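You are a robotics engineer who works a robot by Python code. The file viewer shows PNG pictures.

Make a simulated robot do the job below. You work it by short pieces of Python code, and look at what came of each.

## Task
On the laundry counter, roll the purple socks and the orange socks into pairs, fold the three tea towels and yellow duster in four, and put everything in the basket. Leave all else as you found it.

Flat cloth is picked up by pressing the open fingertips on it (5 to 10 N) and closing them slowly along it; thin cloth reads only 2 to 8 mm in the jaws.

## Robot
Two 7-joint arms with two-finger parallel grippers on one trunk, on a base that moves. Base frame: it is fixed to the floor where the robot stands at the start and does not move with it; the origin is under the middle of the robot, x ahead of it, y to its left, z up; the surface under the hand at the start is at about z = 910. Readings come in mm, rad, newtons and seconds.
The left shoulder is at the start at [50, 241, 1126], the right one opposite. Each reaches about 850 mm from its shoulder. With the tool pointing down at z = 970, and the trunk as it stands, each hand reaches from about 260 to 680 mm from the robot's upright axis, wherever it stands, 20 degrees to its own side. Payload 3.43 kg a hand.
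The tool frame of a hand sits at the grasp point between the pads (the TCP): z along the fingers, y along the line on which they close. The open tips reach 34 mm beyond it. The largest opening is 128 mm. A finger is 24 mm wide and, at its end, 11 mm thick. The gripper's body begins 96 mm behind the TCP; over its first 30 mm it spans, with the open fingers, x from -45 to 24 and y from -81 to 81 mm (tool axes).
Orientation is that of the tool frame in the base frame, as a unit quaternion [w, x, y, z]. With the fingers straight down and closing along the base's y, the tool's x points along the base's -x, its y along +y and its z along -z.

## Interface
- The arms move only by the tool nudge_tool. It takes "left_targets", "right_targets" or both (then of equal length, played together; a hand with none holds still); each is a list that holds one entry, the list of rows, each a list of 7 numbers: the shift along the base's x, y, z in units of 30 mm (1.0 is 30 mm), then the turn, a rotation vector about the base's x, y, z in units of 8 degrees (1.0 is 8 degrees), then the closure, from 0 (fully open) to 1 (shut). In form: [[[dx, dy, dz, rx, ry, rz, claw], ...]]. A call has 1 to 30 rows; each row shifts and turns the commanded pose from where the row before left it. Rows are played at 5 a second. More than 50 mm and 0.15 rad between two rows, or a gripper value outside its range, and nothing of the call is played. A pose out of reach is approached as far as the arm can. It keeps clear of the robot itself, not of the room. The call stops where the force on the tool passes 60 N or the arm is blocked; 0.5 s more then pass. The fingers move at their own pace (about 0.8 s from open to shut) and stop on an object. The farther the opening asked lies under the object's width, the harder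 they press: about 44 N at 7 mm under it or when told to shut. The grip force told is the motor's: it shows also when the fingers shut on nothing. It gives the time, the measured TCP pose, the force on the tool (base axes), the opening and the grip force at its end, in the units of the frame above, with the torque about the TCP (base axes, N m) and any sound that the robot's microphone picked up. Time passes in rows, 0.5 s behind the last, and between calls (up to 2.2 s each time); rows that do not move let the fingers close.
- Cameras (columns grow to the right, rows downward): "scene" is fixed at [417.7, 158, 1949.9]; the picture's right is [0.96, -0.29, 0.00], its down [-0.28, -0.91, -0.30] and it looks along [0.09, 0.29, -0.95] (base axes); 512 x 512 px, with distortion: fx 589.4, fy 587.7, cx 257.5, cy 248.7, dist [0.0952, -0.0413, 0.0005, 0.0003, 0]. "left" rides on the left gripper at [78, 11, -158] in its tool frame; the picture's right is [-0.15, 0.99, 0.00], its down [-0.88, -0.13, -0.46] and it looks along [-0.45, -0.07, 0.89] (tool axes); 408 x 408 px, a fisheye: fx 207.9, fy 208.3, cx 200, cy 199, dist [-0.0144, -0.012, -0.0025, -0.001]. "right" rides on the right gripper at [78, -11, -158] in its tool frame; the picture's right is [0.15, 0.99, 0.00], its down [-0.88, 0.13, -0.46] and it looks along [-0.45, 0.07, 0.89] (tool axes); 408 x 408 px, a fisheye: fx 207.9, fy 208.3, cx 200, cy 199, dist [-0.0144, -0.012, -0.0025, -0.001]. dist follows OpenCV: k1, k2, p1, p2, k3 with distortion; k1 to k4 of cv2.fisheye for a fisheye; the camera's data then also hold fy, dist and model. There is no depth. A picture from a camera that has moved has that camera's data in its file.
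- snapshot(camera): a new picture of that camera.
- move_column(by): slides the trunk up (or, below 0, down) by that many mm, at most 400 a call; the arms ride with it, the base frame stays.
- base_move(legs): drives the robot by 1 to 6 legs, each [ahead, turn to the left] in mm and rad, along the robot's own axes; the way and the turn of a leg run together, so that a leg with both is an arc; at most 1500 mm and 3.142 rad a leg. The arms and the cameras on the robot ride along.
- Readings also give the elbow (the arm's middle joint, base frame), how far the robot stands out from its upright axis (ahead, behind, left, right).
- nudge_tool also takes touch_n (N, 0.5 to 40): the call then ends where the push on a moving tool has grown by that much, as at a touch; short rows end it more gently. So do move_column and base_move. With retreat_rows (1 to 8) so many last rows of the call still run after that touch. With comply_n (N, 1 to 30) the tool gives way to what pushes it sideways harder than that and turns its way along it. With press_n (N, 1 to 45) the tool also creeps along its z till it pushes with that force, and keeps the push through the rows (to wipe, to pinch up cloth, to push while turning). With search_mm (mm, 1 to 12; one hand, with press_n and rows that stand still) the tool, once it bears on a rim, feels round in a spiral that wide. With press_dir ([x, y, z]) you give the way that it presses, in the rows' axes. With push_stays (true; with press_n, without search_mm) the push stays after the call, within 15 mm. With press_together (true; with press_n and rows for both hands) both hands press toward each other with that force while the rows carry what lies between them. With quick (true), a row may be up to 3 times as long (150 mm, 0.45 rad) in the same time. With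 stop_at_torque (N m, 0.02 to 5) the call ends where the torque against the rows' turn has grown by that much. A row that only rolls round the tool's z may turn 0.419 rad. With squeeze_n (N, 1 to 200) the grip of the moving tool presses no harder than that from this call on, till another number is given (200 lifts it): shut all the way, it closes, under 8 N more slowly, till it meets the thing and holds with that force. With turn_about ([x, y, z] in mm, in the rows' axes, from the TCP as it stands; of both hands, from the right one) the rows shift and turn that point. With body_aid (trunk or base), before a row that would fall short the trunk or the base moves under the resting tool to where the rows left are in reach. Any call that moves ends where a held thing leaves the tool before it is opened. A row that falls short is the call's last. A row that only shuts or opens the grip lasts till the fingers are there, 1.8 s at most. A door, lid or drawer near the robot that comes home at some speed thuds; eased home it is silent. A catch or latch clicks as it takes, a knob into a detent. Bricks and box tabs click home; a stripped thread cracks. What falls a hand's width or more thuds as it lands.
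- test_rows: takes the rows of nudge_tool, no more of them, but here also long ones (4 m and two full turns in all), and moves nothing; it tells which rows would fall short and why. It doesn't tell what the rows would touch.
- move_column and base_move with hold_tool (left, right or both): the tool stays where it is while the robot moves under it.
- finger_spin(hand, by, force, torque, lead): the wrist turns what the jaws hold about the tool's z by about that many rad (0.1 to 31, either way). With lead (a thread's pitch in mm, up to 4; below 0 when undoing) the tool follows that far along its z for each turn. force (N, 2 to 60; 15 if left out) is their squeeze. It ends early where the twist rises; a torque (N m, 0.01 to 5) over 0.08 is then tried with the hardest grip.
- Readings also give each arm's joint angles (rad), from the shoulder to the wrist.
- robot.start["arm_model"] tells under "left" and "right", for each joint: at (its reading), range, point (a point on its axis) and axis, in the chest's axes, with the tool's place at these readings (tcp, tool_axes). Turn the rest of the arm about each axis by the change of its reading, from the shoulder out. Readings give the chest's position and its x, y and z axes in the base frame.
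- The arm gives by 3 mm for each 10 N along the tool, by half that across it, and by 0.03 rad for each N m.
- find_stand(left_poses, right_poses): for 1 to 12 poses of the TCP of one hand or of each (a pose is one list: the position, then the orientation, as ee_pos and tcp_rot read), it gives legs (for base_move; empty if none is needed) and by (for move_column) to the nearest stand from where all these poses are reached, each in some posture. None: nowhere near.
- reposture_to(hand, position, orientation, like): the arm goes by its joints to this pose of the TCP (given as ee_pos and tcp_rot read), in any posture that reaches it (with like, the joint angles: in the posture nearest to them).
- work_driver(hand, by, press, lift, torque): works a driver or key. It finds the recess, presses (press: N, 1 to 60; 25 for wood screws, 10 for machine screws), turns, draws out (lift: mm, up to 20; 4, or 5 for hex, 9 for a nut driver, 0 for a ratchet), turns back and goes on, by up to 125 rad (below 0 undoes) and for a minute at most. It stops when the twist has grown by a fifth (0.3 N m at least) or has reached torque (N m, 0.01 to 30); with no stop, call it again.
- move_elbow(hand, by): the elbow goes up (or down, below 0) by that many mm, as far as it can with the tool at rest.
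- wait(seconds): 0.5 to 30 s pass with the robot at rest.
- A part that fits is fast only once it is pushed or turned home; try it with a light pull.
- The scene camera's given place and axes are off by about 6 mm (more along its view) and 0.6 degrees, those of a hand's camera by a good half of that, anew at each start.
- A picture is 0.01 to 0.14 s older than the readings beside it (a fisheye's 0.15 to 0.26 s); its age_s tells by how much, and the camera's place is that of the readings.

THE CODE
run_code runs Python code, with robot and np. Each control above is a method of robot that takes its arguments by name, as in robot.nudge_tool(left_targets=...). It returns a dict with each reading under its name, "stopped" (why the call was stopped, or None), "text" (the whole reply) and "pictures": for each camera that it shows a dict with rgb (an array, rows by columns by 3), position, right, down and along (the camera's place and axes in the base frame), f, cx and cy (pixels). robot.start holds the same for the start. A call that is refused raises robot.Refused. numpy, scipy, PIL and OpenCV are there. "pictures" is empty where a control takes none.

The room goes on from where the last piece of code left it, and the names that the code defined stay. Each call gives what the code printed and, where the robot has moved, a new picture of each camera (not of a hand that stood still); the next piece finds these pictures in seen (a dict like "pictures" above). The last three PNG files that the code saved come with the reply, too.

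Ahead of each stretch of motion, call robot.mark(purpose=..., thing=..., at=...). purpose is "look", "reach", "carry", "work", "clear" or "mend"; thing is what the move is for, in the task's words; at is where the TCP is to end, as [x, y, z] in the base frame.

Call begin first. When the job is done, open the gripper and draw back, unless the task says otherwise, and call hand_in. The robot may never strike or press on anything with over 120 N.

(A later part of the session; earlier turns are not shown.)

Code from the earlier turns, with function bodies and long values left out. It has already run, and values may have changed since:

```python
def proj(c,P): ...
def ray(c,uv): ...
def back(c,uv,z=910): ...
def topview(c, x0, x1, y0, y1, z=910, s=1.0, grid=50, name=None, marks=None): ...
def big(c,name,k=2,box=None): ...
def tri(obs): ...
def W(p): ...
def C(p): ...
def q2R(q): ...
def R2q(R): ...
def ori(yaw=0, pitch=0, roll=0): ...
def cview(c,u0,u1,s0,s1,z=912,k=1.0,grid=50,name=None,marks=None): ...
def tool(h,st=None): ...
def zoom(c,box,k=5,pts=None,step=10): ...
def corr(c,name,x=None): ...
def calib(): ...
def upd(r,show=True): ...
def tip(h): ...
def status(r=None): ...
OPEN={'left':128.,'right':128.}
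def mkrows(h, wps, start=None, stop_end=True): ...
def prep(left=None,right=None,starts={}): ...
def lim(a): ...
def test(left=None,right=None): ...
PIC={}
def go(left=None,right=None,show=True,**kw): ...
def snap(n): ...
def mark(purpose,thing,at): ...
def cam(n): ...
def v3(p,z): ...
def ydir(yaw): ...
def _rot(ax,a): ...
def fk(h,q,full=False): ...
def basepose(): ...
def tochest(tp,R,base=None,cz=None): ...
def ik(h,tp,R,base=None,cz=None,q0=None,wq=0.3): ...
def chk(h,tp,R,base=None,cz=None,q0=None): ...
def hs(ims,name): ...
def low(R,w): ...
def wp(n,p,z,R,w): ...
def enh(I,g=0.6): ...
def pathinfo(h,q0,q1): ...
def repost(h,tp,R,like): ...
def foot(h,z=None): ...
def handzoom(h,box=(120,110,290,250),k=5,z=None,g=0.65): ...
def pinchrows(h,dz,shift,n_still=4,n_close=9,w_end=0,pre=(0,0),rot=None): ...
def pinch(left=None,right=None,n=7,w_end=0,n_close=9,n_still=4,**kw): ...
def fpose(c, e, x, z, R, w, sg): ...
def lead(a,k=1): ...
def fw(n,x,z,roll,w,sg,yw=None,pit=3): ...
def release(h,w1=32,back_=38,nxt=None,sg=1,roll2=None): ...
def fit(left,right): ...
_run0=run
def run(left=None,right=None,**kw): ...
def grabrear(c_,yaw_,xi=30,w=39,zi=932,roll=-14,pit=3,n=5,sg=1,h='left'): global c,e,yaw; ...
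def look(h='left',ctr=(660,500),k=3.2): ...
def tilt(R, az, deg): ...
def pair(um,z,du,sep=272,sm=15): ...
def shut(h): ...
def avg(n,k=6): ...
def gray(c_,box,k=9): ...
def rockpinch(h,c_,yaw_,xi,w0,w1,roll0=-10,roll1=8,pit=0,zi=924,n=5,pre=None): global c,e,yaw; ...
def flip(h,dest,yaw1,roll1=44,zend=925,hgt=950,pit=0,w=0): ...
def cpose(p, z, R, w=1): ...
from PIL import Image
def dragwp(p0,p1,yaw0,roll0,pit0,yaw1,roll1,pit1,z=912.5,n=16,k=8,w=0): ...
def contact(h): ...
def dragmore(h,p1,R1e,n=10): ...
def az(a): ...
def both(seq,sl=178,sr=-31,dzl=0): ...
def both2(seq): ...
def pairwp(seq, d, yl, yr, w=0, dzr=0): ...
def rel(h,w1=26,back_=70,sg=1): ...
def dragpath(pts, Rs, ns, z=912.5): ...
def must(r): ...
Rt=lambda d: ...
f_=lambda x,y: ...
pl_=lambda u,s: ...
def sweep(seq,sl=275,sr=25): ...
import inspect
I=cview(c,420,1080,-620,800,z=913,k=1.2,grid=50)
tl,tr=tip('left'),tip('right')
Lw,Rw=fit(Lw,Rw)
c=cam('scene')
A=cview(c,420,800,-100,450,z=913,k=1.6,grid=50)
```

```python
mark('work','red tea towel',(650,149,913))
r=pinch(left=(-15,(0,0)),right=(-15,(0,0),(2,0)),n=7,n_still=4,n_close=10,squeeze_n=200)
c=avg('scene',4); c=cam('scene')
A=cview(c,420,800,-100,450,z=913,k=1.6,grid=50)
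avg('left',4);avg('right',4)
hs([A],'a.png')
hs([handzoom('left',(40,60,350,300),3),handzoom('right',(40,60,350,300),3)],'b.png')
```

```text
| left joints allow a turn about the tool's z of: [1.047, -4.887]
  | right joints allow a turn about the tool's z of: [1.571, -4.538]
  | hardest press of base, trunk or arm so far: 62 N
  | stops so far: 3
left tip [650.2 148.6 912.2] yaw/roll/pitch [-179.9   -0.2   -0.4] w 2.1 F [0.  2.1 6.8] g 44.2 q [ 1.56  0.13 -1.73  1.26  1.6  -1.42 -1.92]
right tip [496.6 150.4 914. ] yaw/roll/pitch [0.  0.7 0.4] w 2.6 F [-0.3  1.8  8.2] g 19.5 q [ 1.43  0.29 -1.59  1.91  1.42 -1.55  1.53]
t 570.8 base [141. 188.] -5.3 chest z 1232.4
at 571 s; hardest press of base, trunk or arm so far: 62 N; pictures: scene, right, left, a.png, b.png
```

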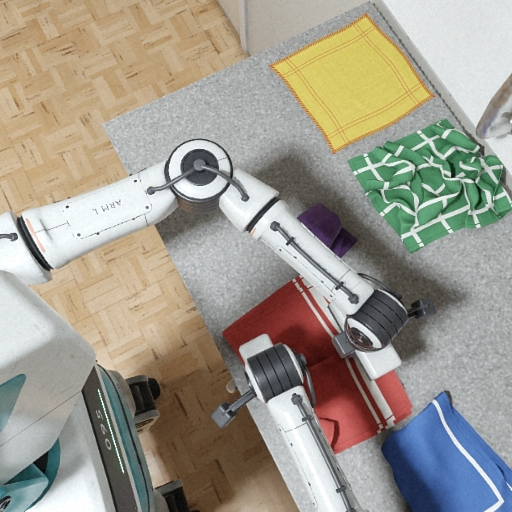

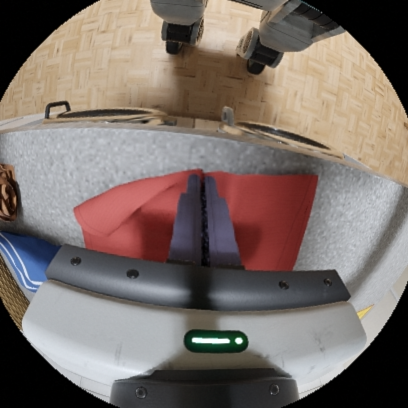

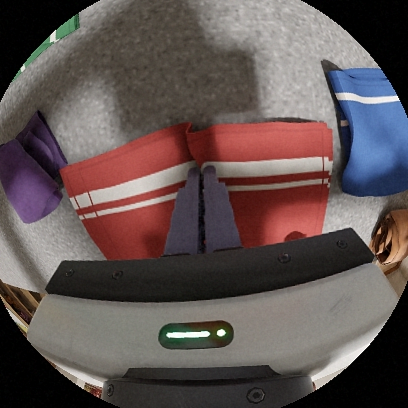

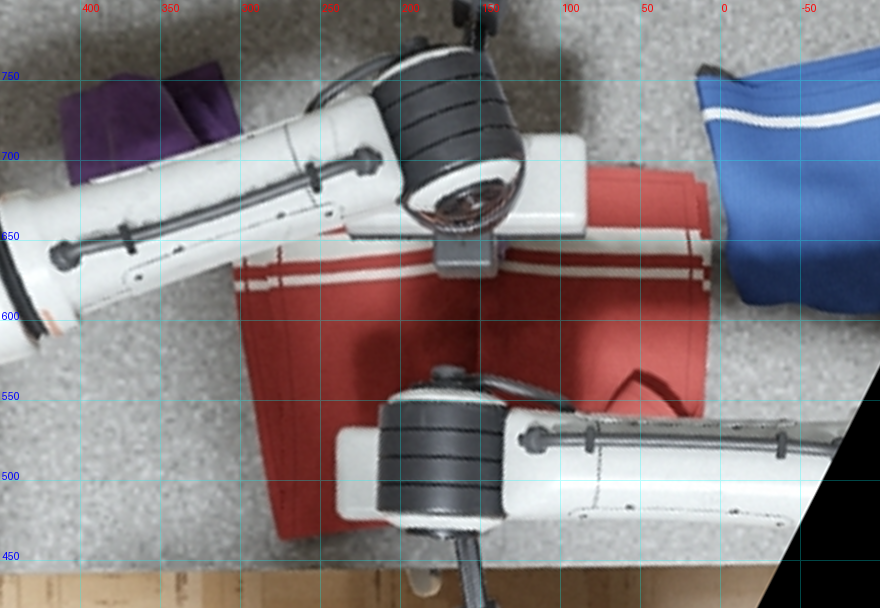

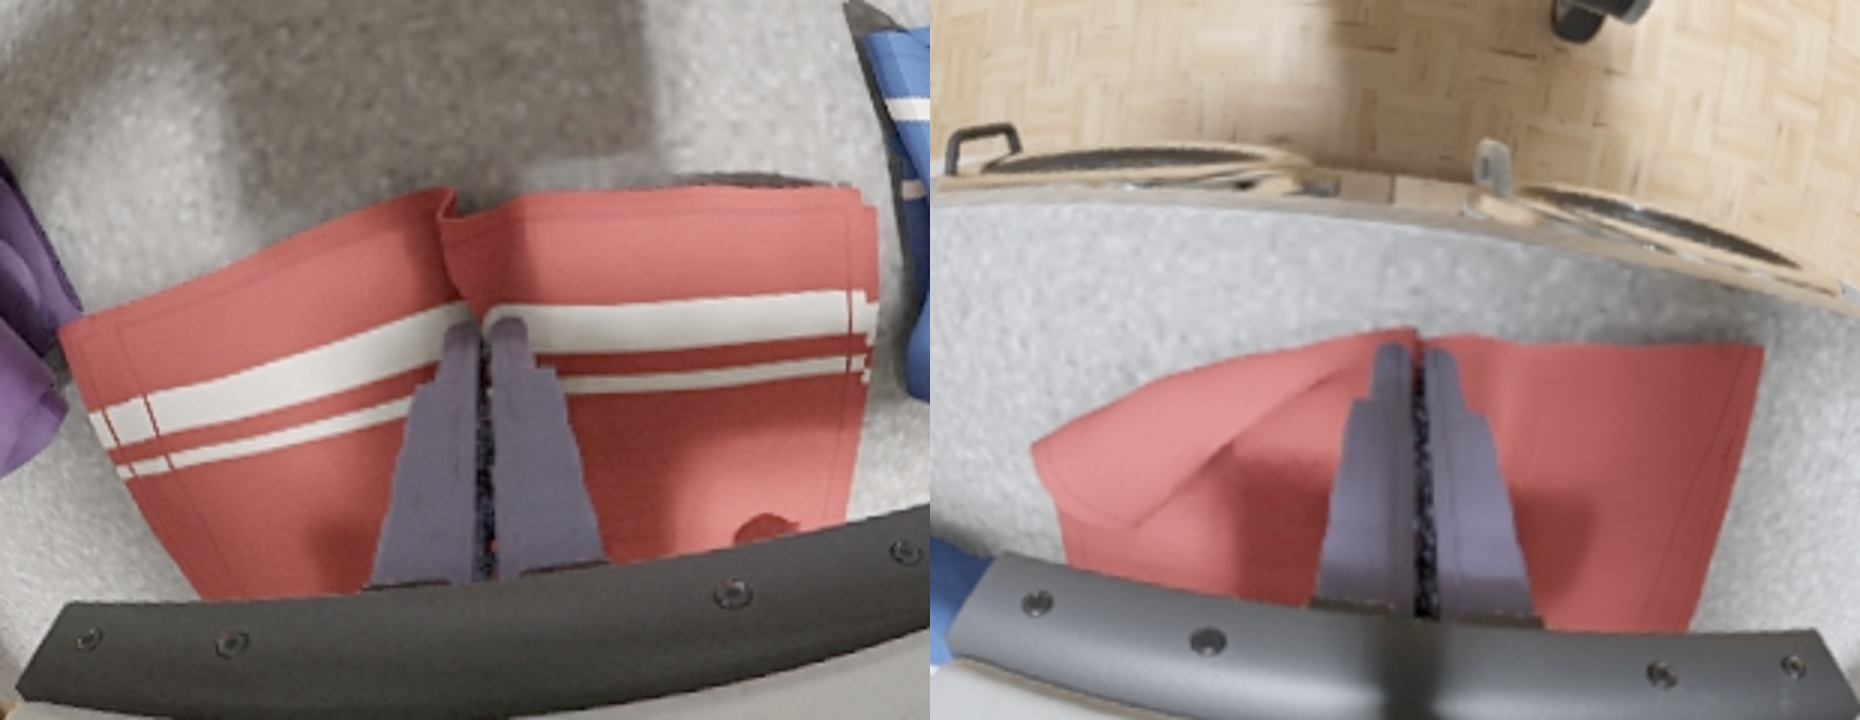

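```python
B0=dict(PIC['left']); S0=dict(PIC['scene'])
mark('work','red tea towel',(650,149,946))
r=must(run(left=[(5,(651,149,946),ori(-180),0)],right=[(5,(496,149,946),ori(0),0)]))
c=avg('scene',4); c=cam('scene')
A=cview(c,420,800,-100,450,z=913,k=1.6,grid=50)
avg('left',6);avg('right',4)
hs([A],'a.png')
hs([handzoom('left',(40,60,350,300),3),handzoom('right',(40,60,350,300),3)],'b.png')
```

```text
| left joints allow a turn about the tool's z of: [1.047, -4.887]
  | right joints allow a turn about the tool's z of: [1.571, -4.538]
  | hardest press of base, trunk or arm so far: 62 N
  | stops so far: 3
left tip [650.9 150.2 941.6] yaw/roll/pitch [-1.799e+02  2.000e-01 -1.000e-01] w 2.1 F [-0.9  1.9 -0.7] g 44.3 q [ 1.6   0.15 -1.69  1.28  1.63 -1.47 -1.93]
right tip [496.8 147.  942.5] yaw/roll/pitch [ 0.  -0.3 -0.1] w 2.6 F [-1.4  0.7 -0.7] g 19.8 q [ 1.48  0.28 -1.54  1.91  1.49 -1.61  1.53]
t 572.8 base [141. 188.] -5.3 chest z 1232.3
at 573 s; hardest press of base, trunk or arm so far: 62 N; pictures: scene, right, left, a.png, b.png
```

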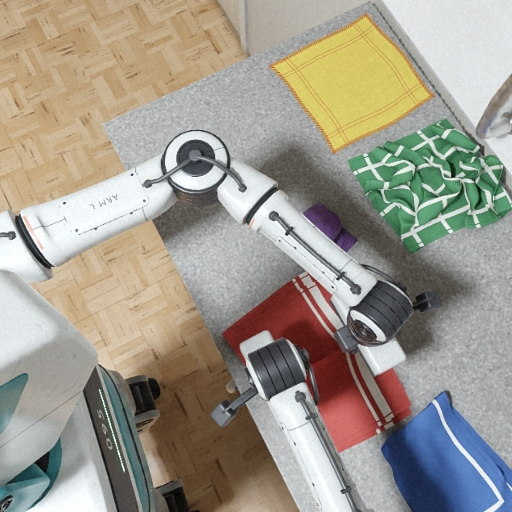

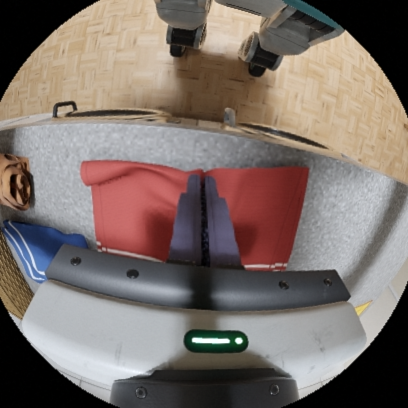

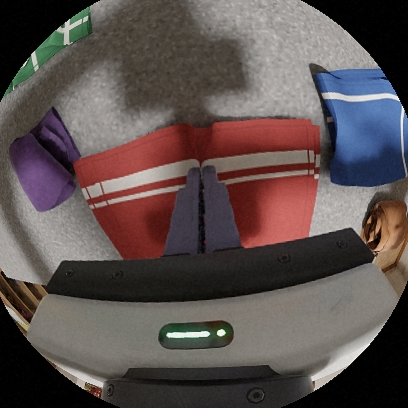

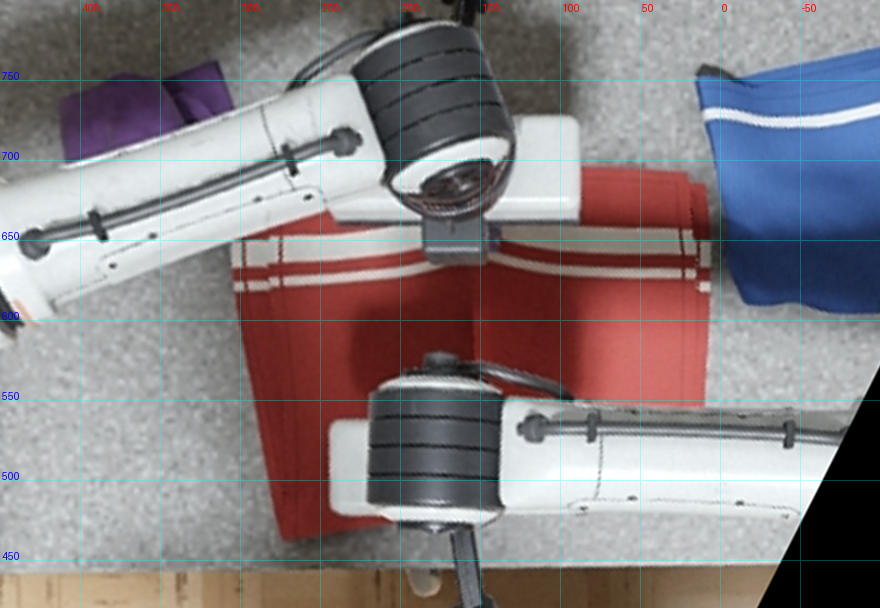

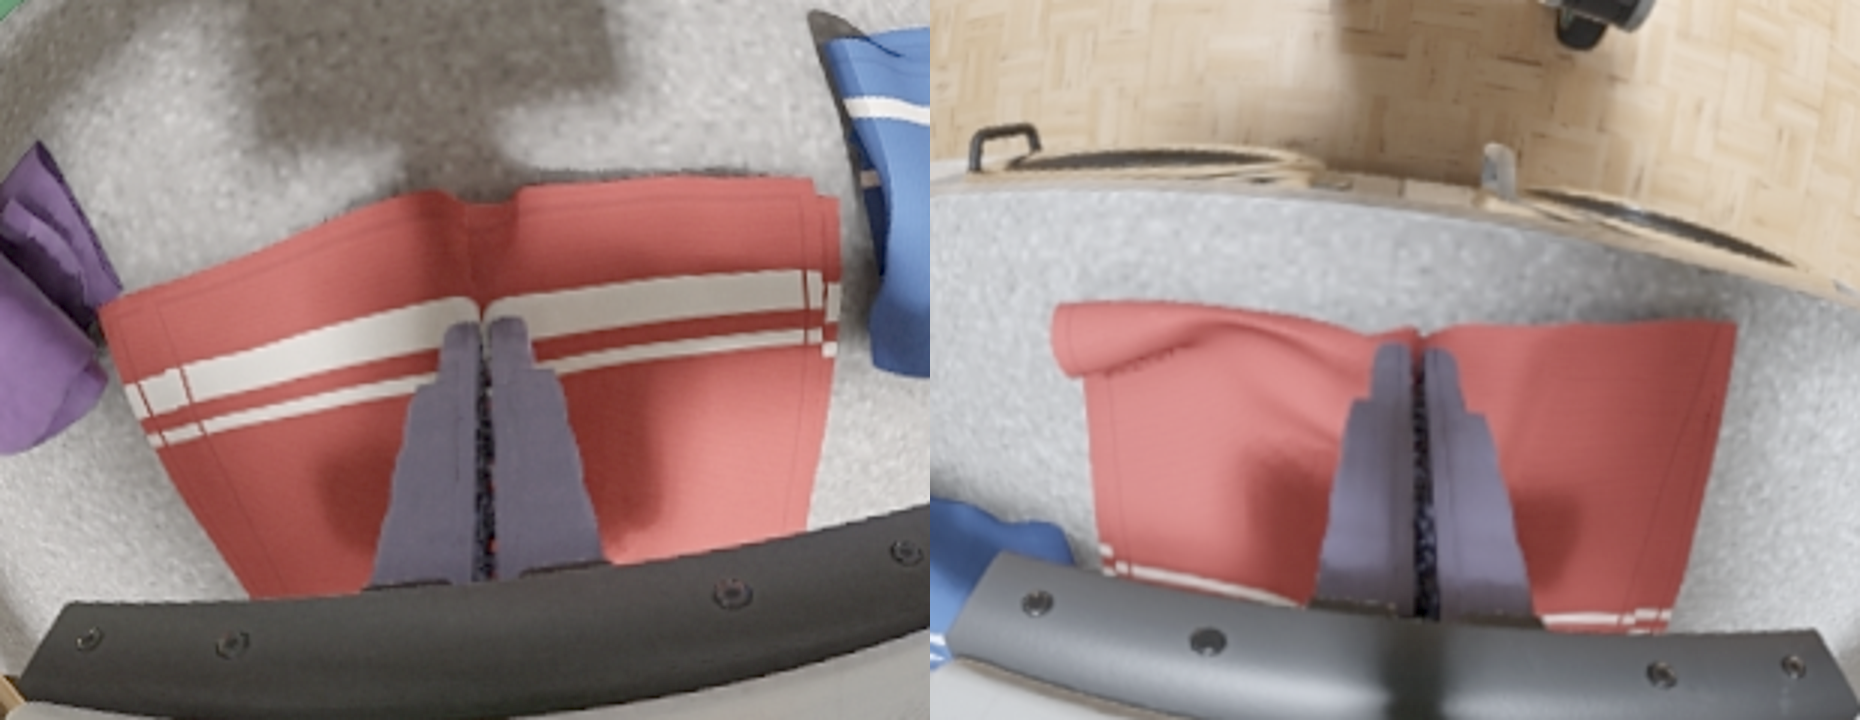

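```python
c1=corr(S0,'scene'); avg('scene',10); c2=cam('scene')
ims=[]
for cc in (c1,c2):
    ims.append(cview(cc,590,720,-20,70,z=913,k=5,grid=10))
for cc in (c1,c2):
    ims.append(cview(cc,590,720,240,330,z=913,k=5,grid=10))
hs(ims,'a.png')
avg('left',12)
l1=corr(B0,'left'); l2=cam('left')
A=enh(cview(l1,600,740,-20,330,z=913,k=5,grid=0),0.7);B=enh(cview(l2,600,740,-20,330,z=913,k=5,grid=0),0.7)
out=Image.new('RGB',(A.size[0],A.size[1]*2)); out.paste(A,(0,0)); out.paste(B,(0,A.size[1])); out.save('b.png')
```

```text
at 573 s; hardest press of base, trunk or arm so far: 62 N; pictures: a.png, b.png
```

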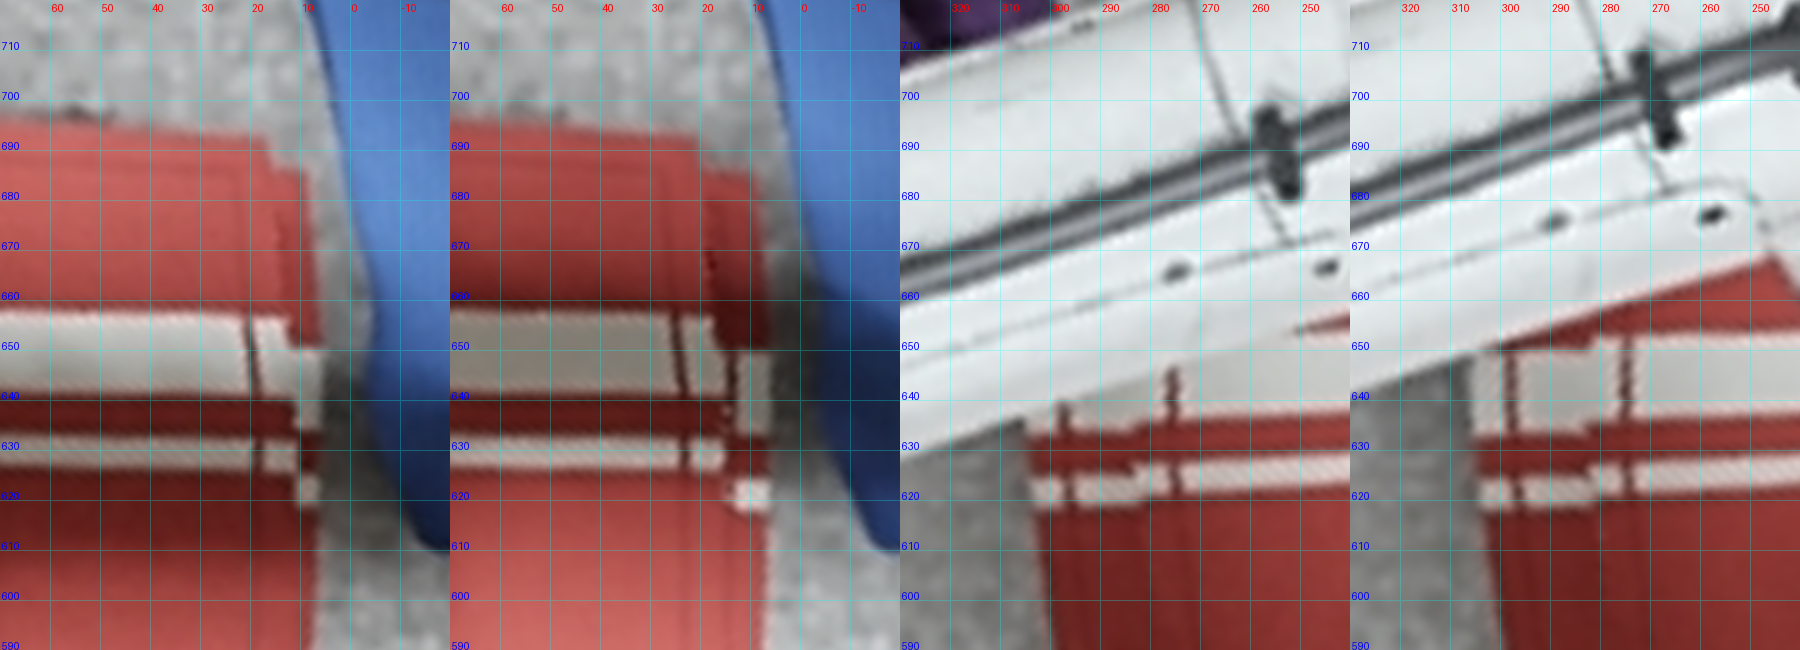

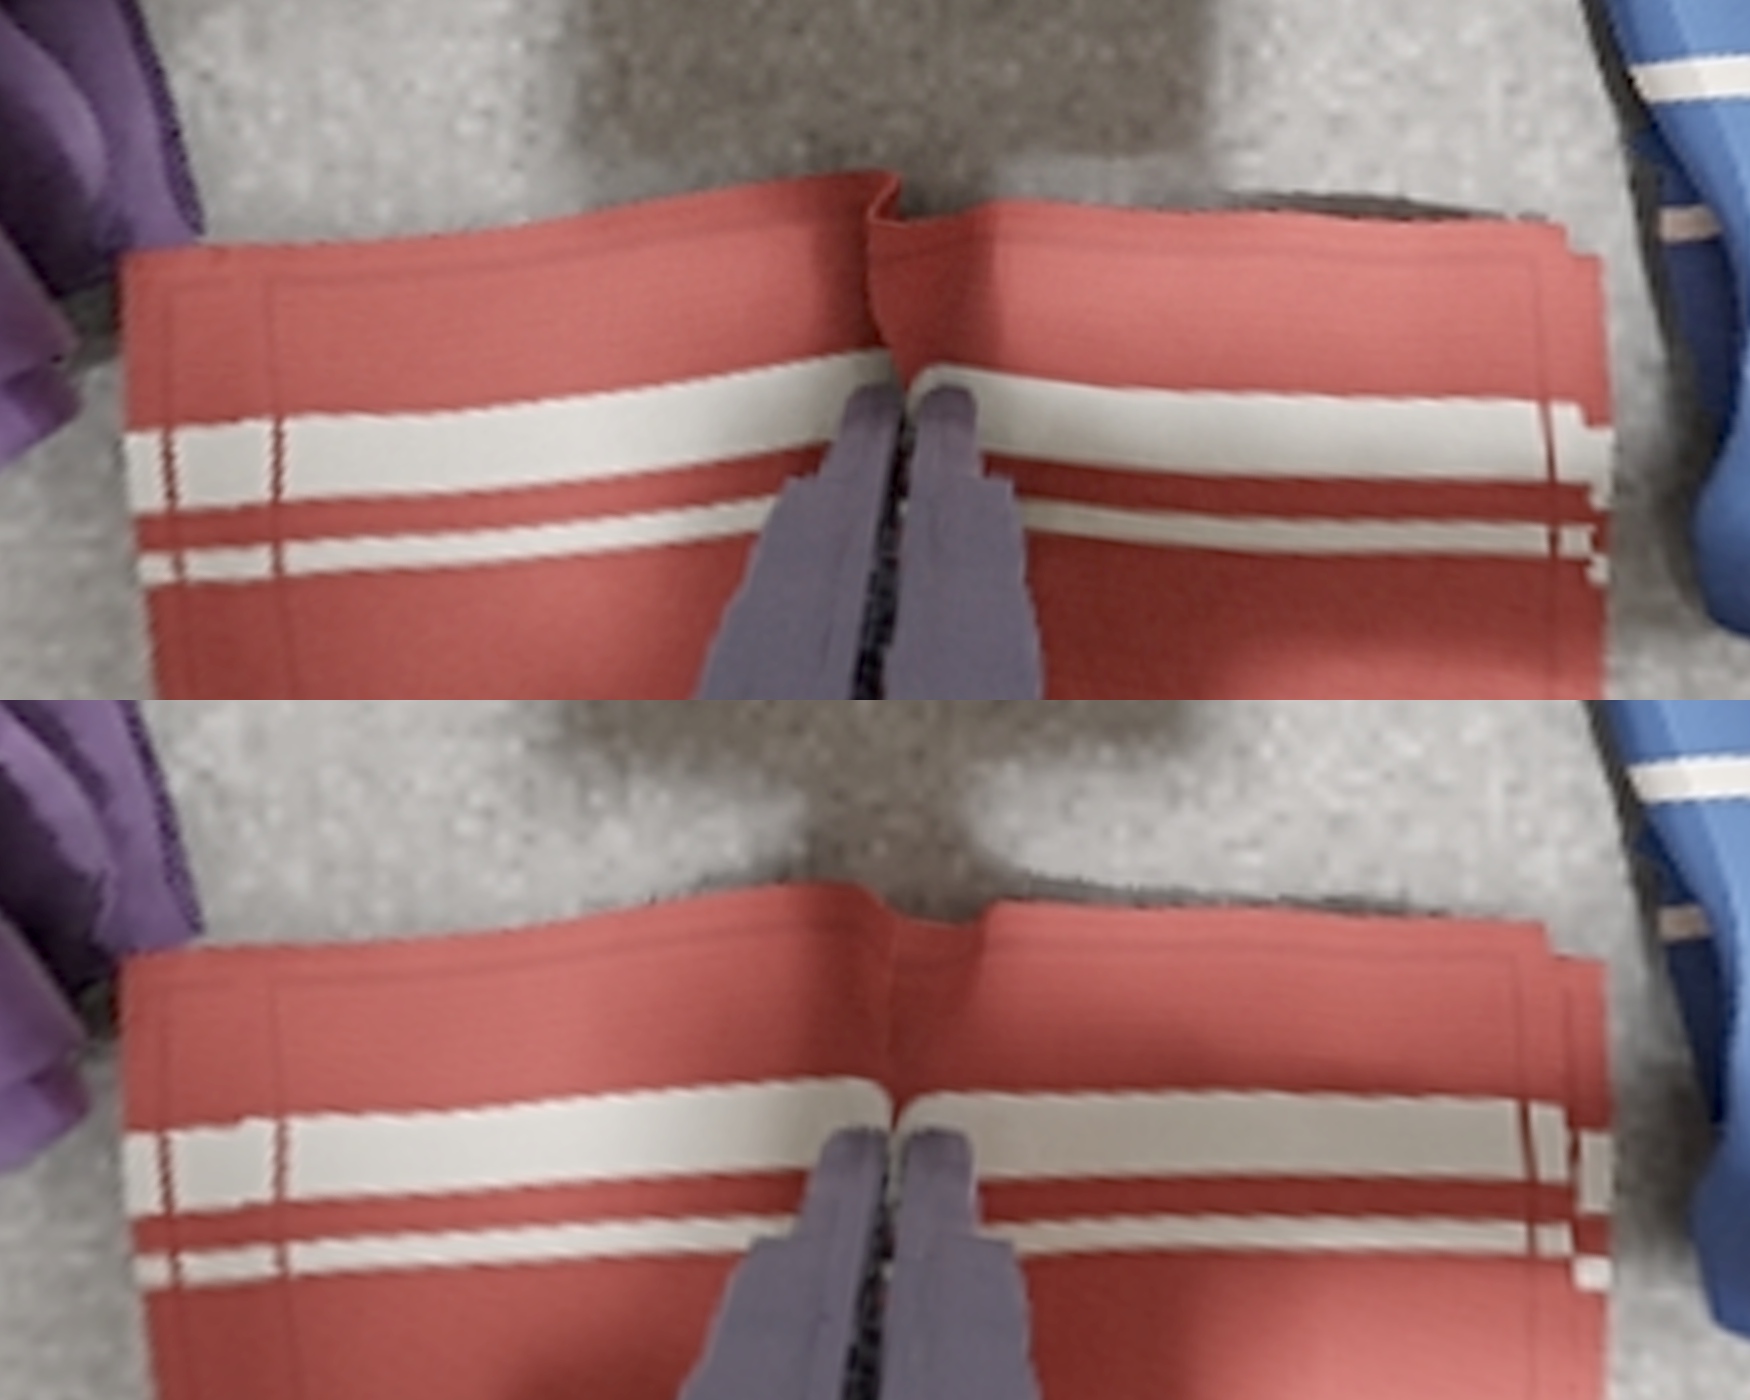

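```python
mark('mend','red tea towel',(614,149,936))
r=must(run(left=[(7,(614,149,936),ori(-180),0)],right=[(7,(481,148,938),ori(0),0)]))
c=avg('scene',4); c=cam('scene')
A=cview(c,420,800,-100,450,z=913,k=1.6,grid=50)
avg('left',8);avg('right',4)
hs([A,handzoom('right',(40,60,350,300),3)],'a.png')
enh(cview(cam('left'),570,740,-20,330,z=913,k=5,grid=20),0.7).save('b.png')
```

```text
| left joints allow a turn about the tool's z of: [1.047, -4.887]
  | right joints allow a turn about the tool's z of: [1.396, -4.538]
  | hardest press of base, trunk or arm so far: 62 N
  | stops so far: 3
left tip [614.5 148.9 935.7] yaw/roll/pitch [179.7  -0.    0.2] w 2.1 F [0.1 1.6 0.1] g 43.9 q [ 1.59  0.19 -1.69  1.44  1.61 -1.46 -1.81]
right tip [480.8 148.1 937.8] yaw/roll/pitch [ 0.  -0.3 -0.1] w 2.6 F [ 0.5  0.2 -0.2] g 19.5 q [ 1.47  0.28 -1.55  1.96  1.48 -1.6   1.58]
t 575.1 base [141. 188.] -5.3 chest z 1232.3
at 575 s; hardest press of base, trunk or arm so far: 62 N; pictures: scene, right, left, a.png, b.png
```

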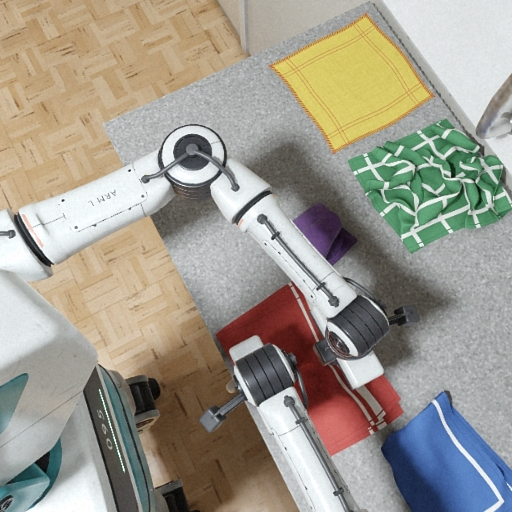

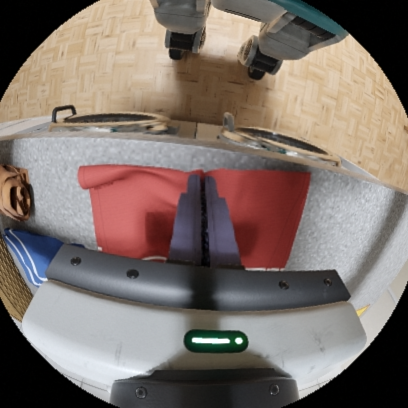

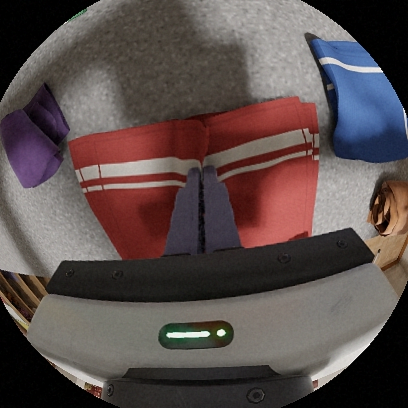

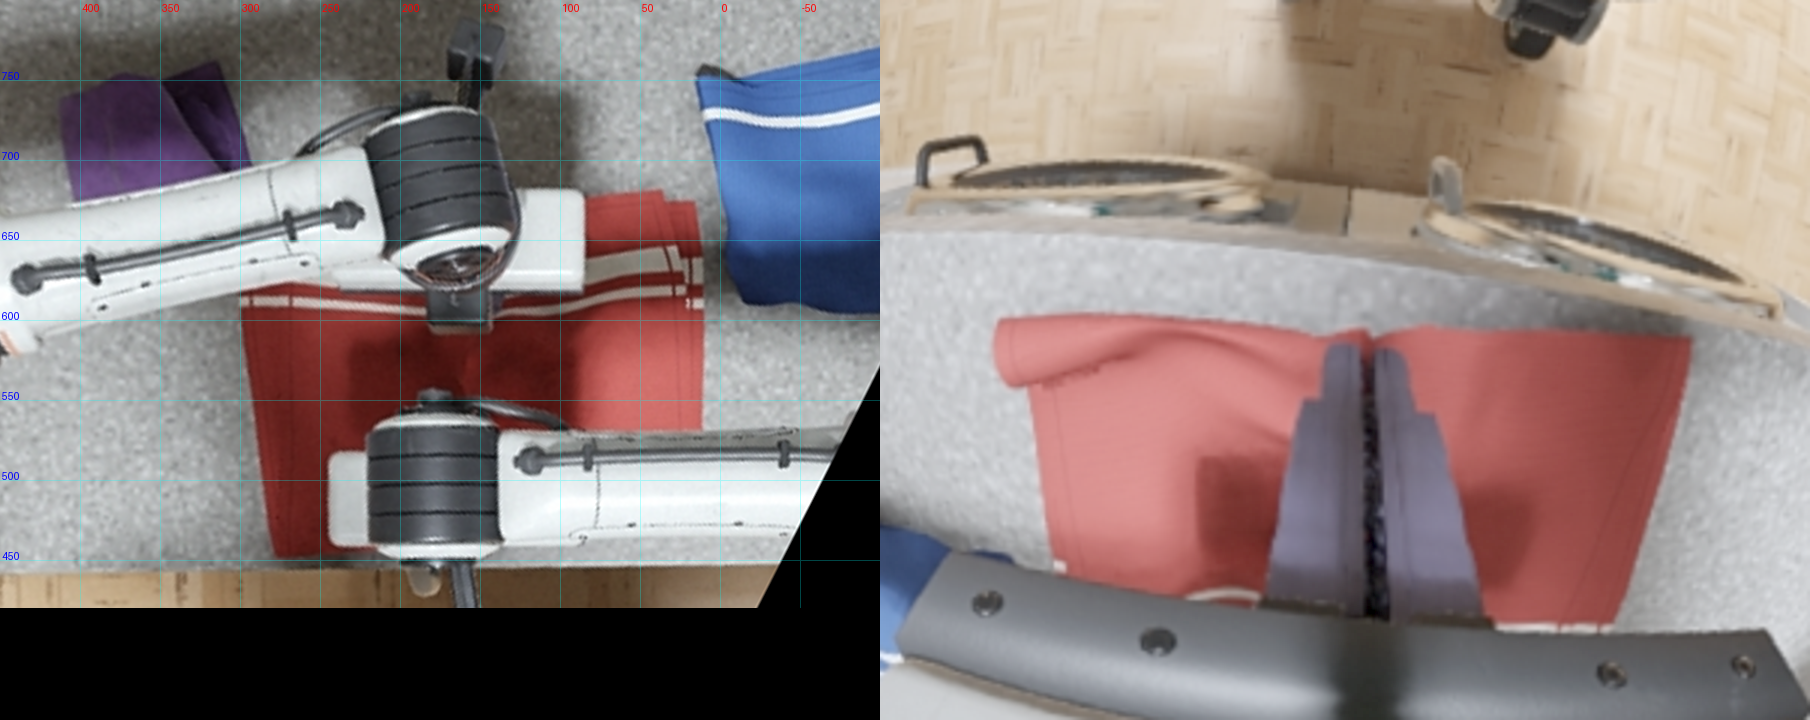

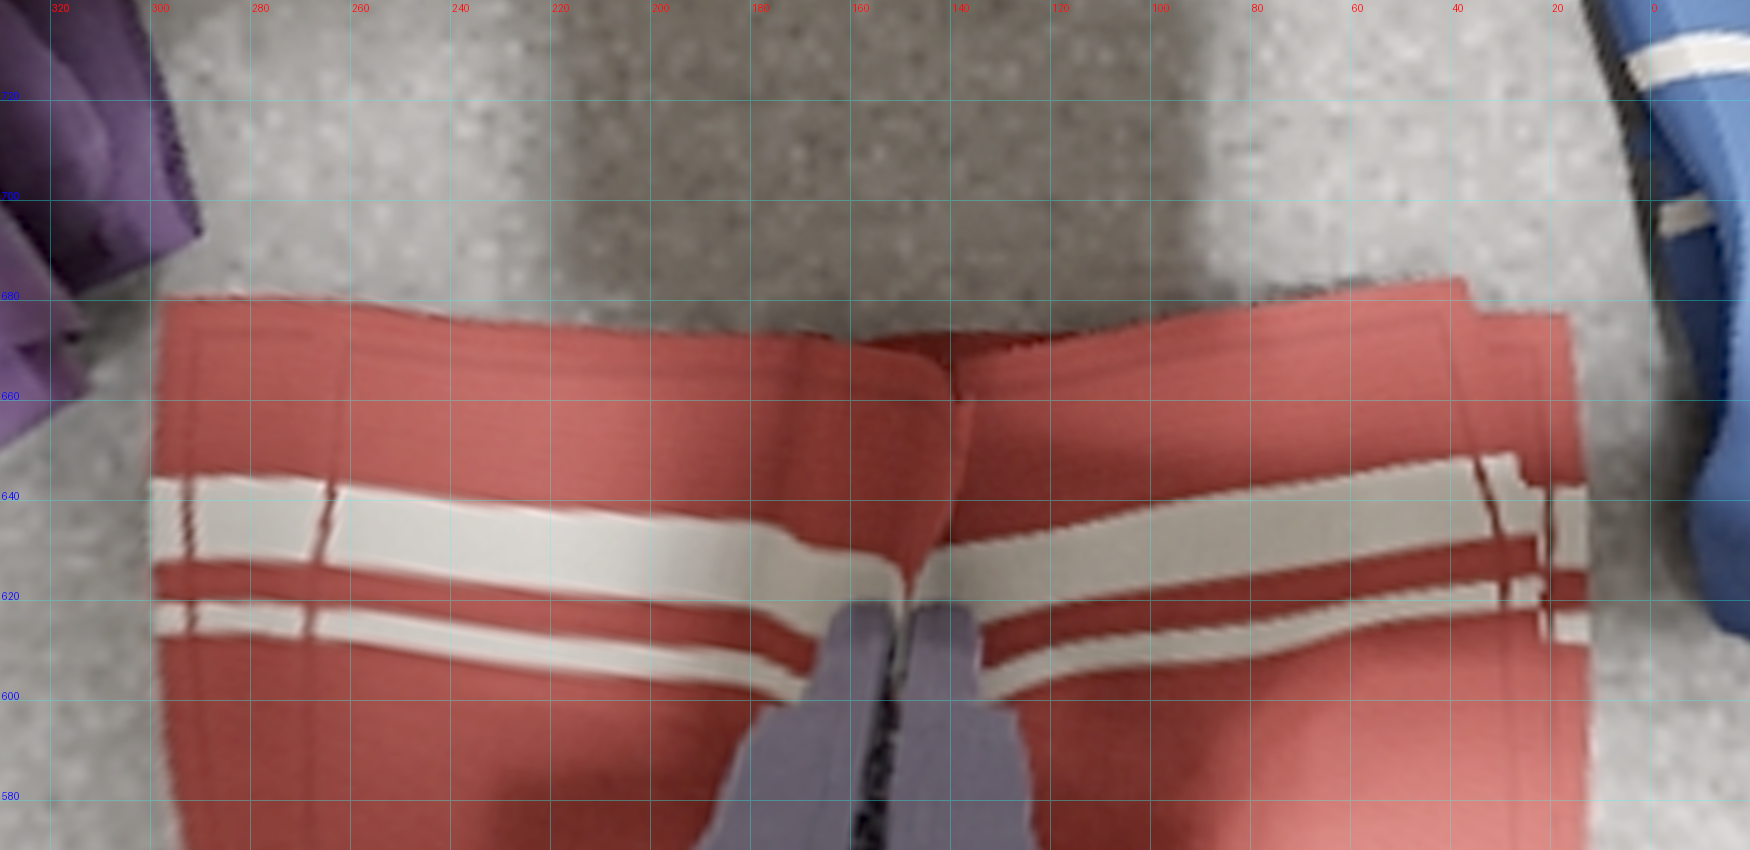

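```python
mark('mend','red tea towel',(592,150,926))
r=must(run(left=[(6,(592,150,926),tilt(ori(-180),180,7),0)]))
avg('left',8);avg('right',4)
hs([handzoom('left',(40,60,350,300),3),handzoom('right',(40,60,350,300),3)],'a.png')
enh(cview(cam('left'),570,740,-20,330,z=913,k=5,grid=20),0.7).save('b.png')
```

```text
| left joints allow a turn about the tool's z of: [1.047, -4.887]
  | hardest press of base, trunk or arm so far: 62 N
  | stops so far: 3
left tip [591.5 149.3 926.4] yaw/roll/pitch [-1.8e+02  1.0e-01  6.9e+00] w 2.1 F [-1.   0.5 -1.6] g 44.2 q [ 1.57  0.18 -1.69  1.4   1.7  -1.49 -1.84]
right tip [480.9 148.3 937.8] yaw/roll/pitch [ 0.  -0.3 -0.1] w 2.6 F [-0.3  1.   0.2] g 19.3 q [ 1.47  0.28 -1.56  1.96  1.48 -1.6   1.58]
t 576.6 base [141. 188.] -5.3 chest z 1232.3
at 577 s; hardest press of base, trunk or arm so far: 62 N; pictures: scene, left, a.png, b.png
```

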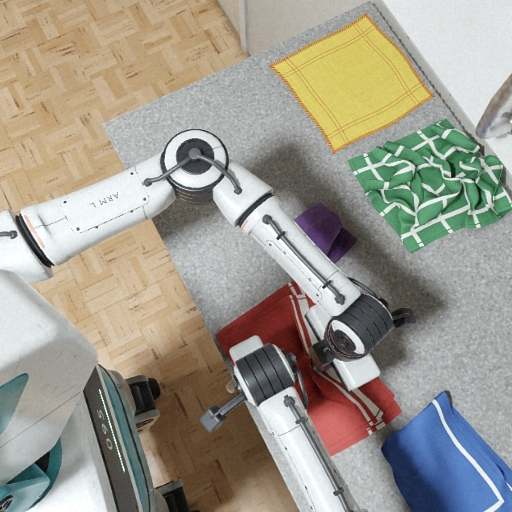

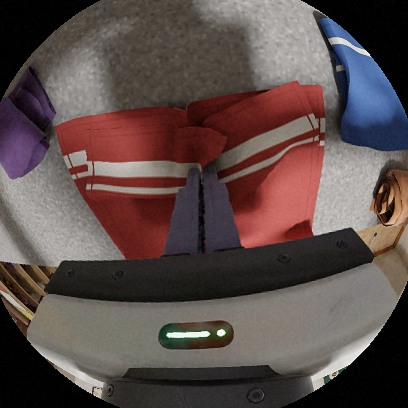

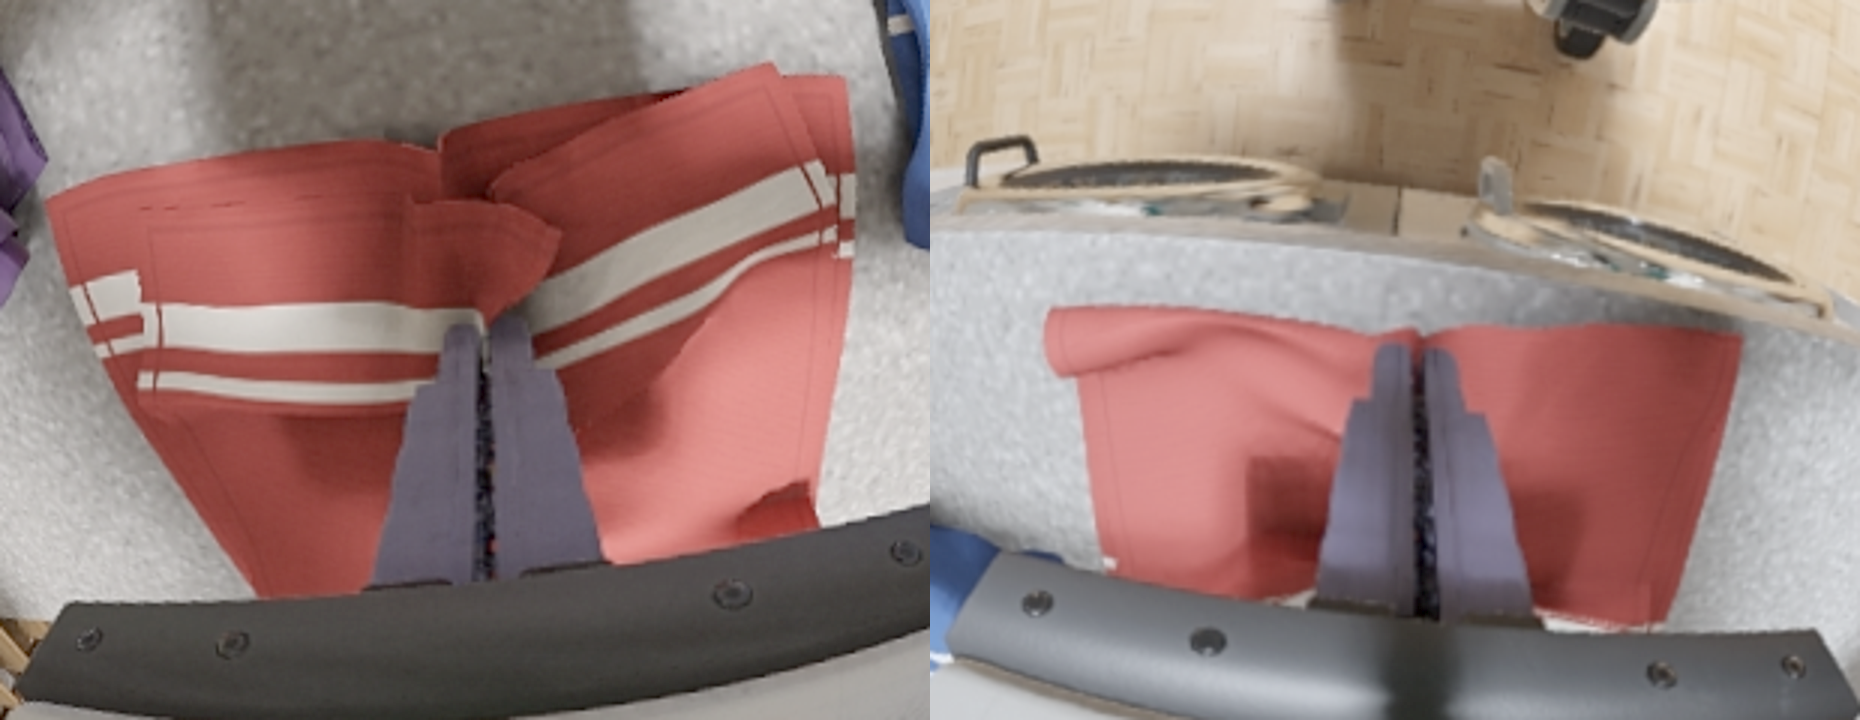

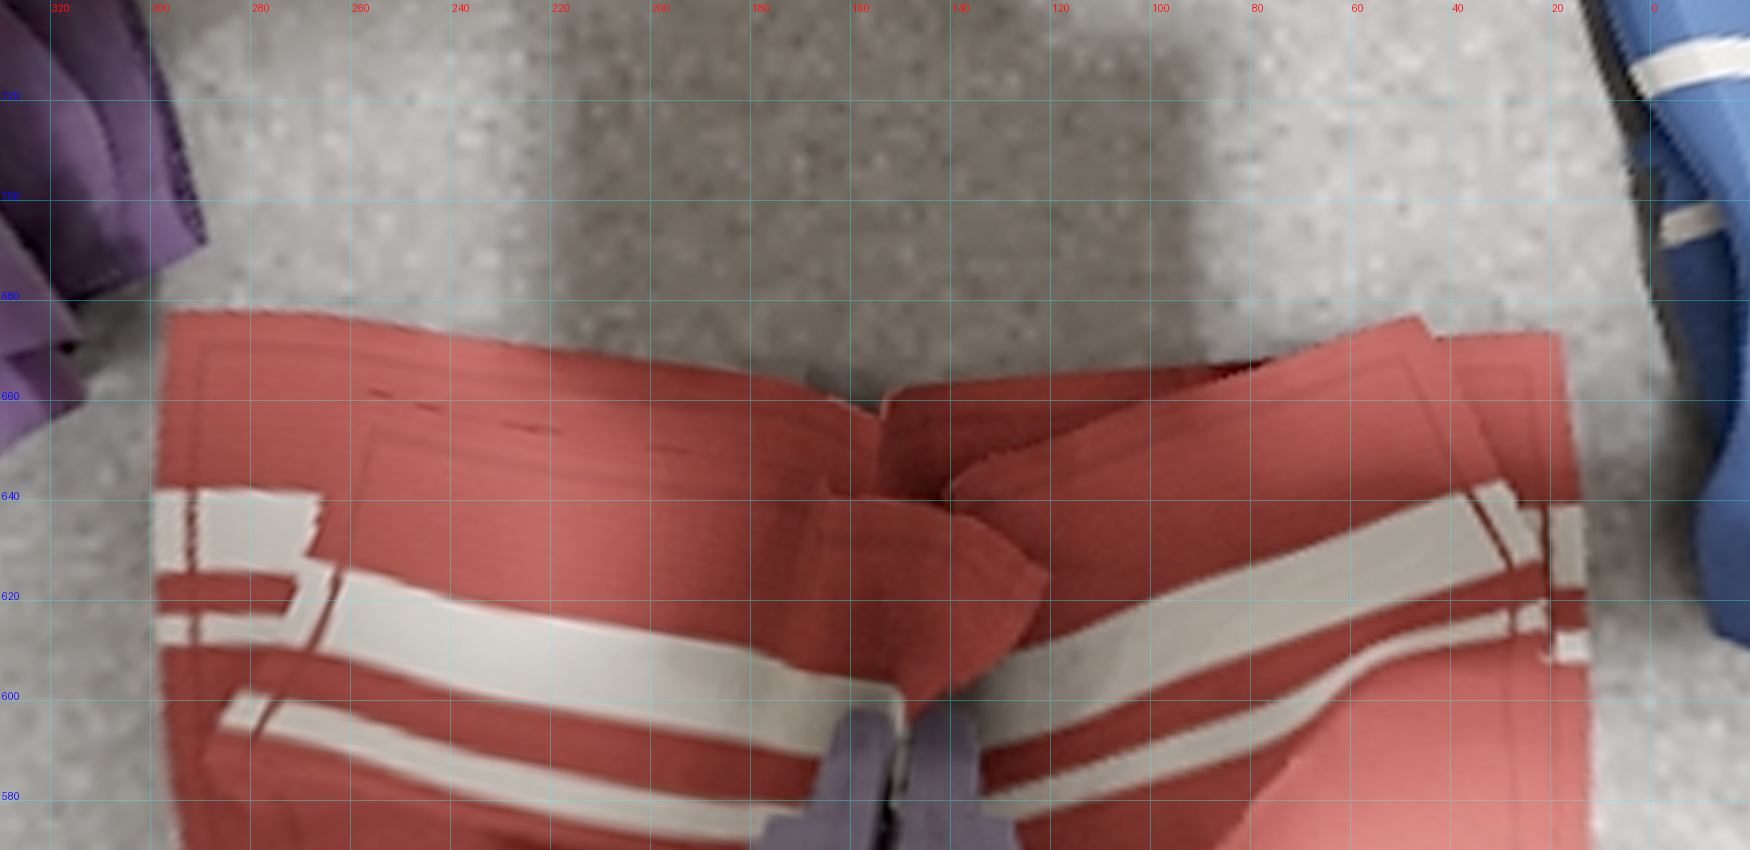

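```python
OPEN['left']=2.1
RLt=tilt(ori(-180),180,7)
mark('mend','red tea towel',(651,155,935))
r=must(run(left=[(3,(591,150,927),None,26),(3,(598,151,958),None,44),(5,(648,155,958),None,44),(3,(651,155,938),None,44)],ld=1))
avg('left',8)
hs([handzoom('left',(40,60,350,300),4,913)],'a.png')
enh(cview(cam('left'),570,740,-20,330,z=913,k=5,grid=20,marks=C(foot('left',913))),0.7).save('b.png')
```

```text
| left joints allow a turn about the tool's z of: [0.873, -5.411]
  | hardest press of base, trunk or arm so far: 62 N
  | stops so far: 3
left tip [650.8 155.1 938.2] yaw/roll/pitch [-1.798e+02  1.000e-01  7.000e+00] w 44.2 F [-0.3  0.9 -1.6] g 0.1 q [ 1.57  0.11 -1.66  1.11  1.72 -1.54 -2.06]
right tip [480.9 148.4 937.8] yaw/roll/pitch [ 0.  -0.3 -0.1] w 2.6 F [-0.4  1.   0.2] g 19.2 q [ 1.47  0.28 -1.56  1.96  1.48 -1.6   1.58]
t 580.6 base [141. 188.] -5.3 chest z 1232.3
at 581 s; hardest press of base, trunk or arm so far: 62 N; pictures: scene, left, a.png, b.png
```

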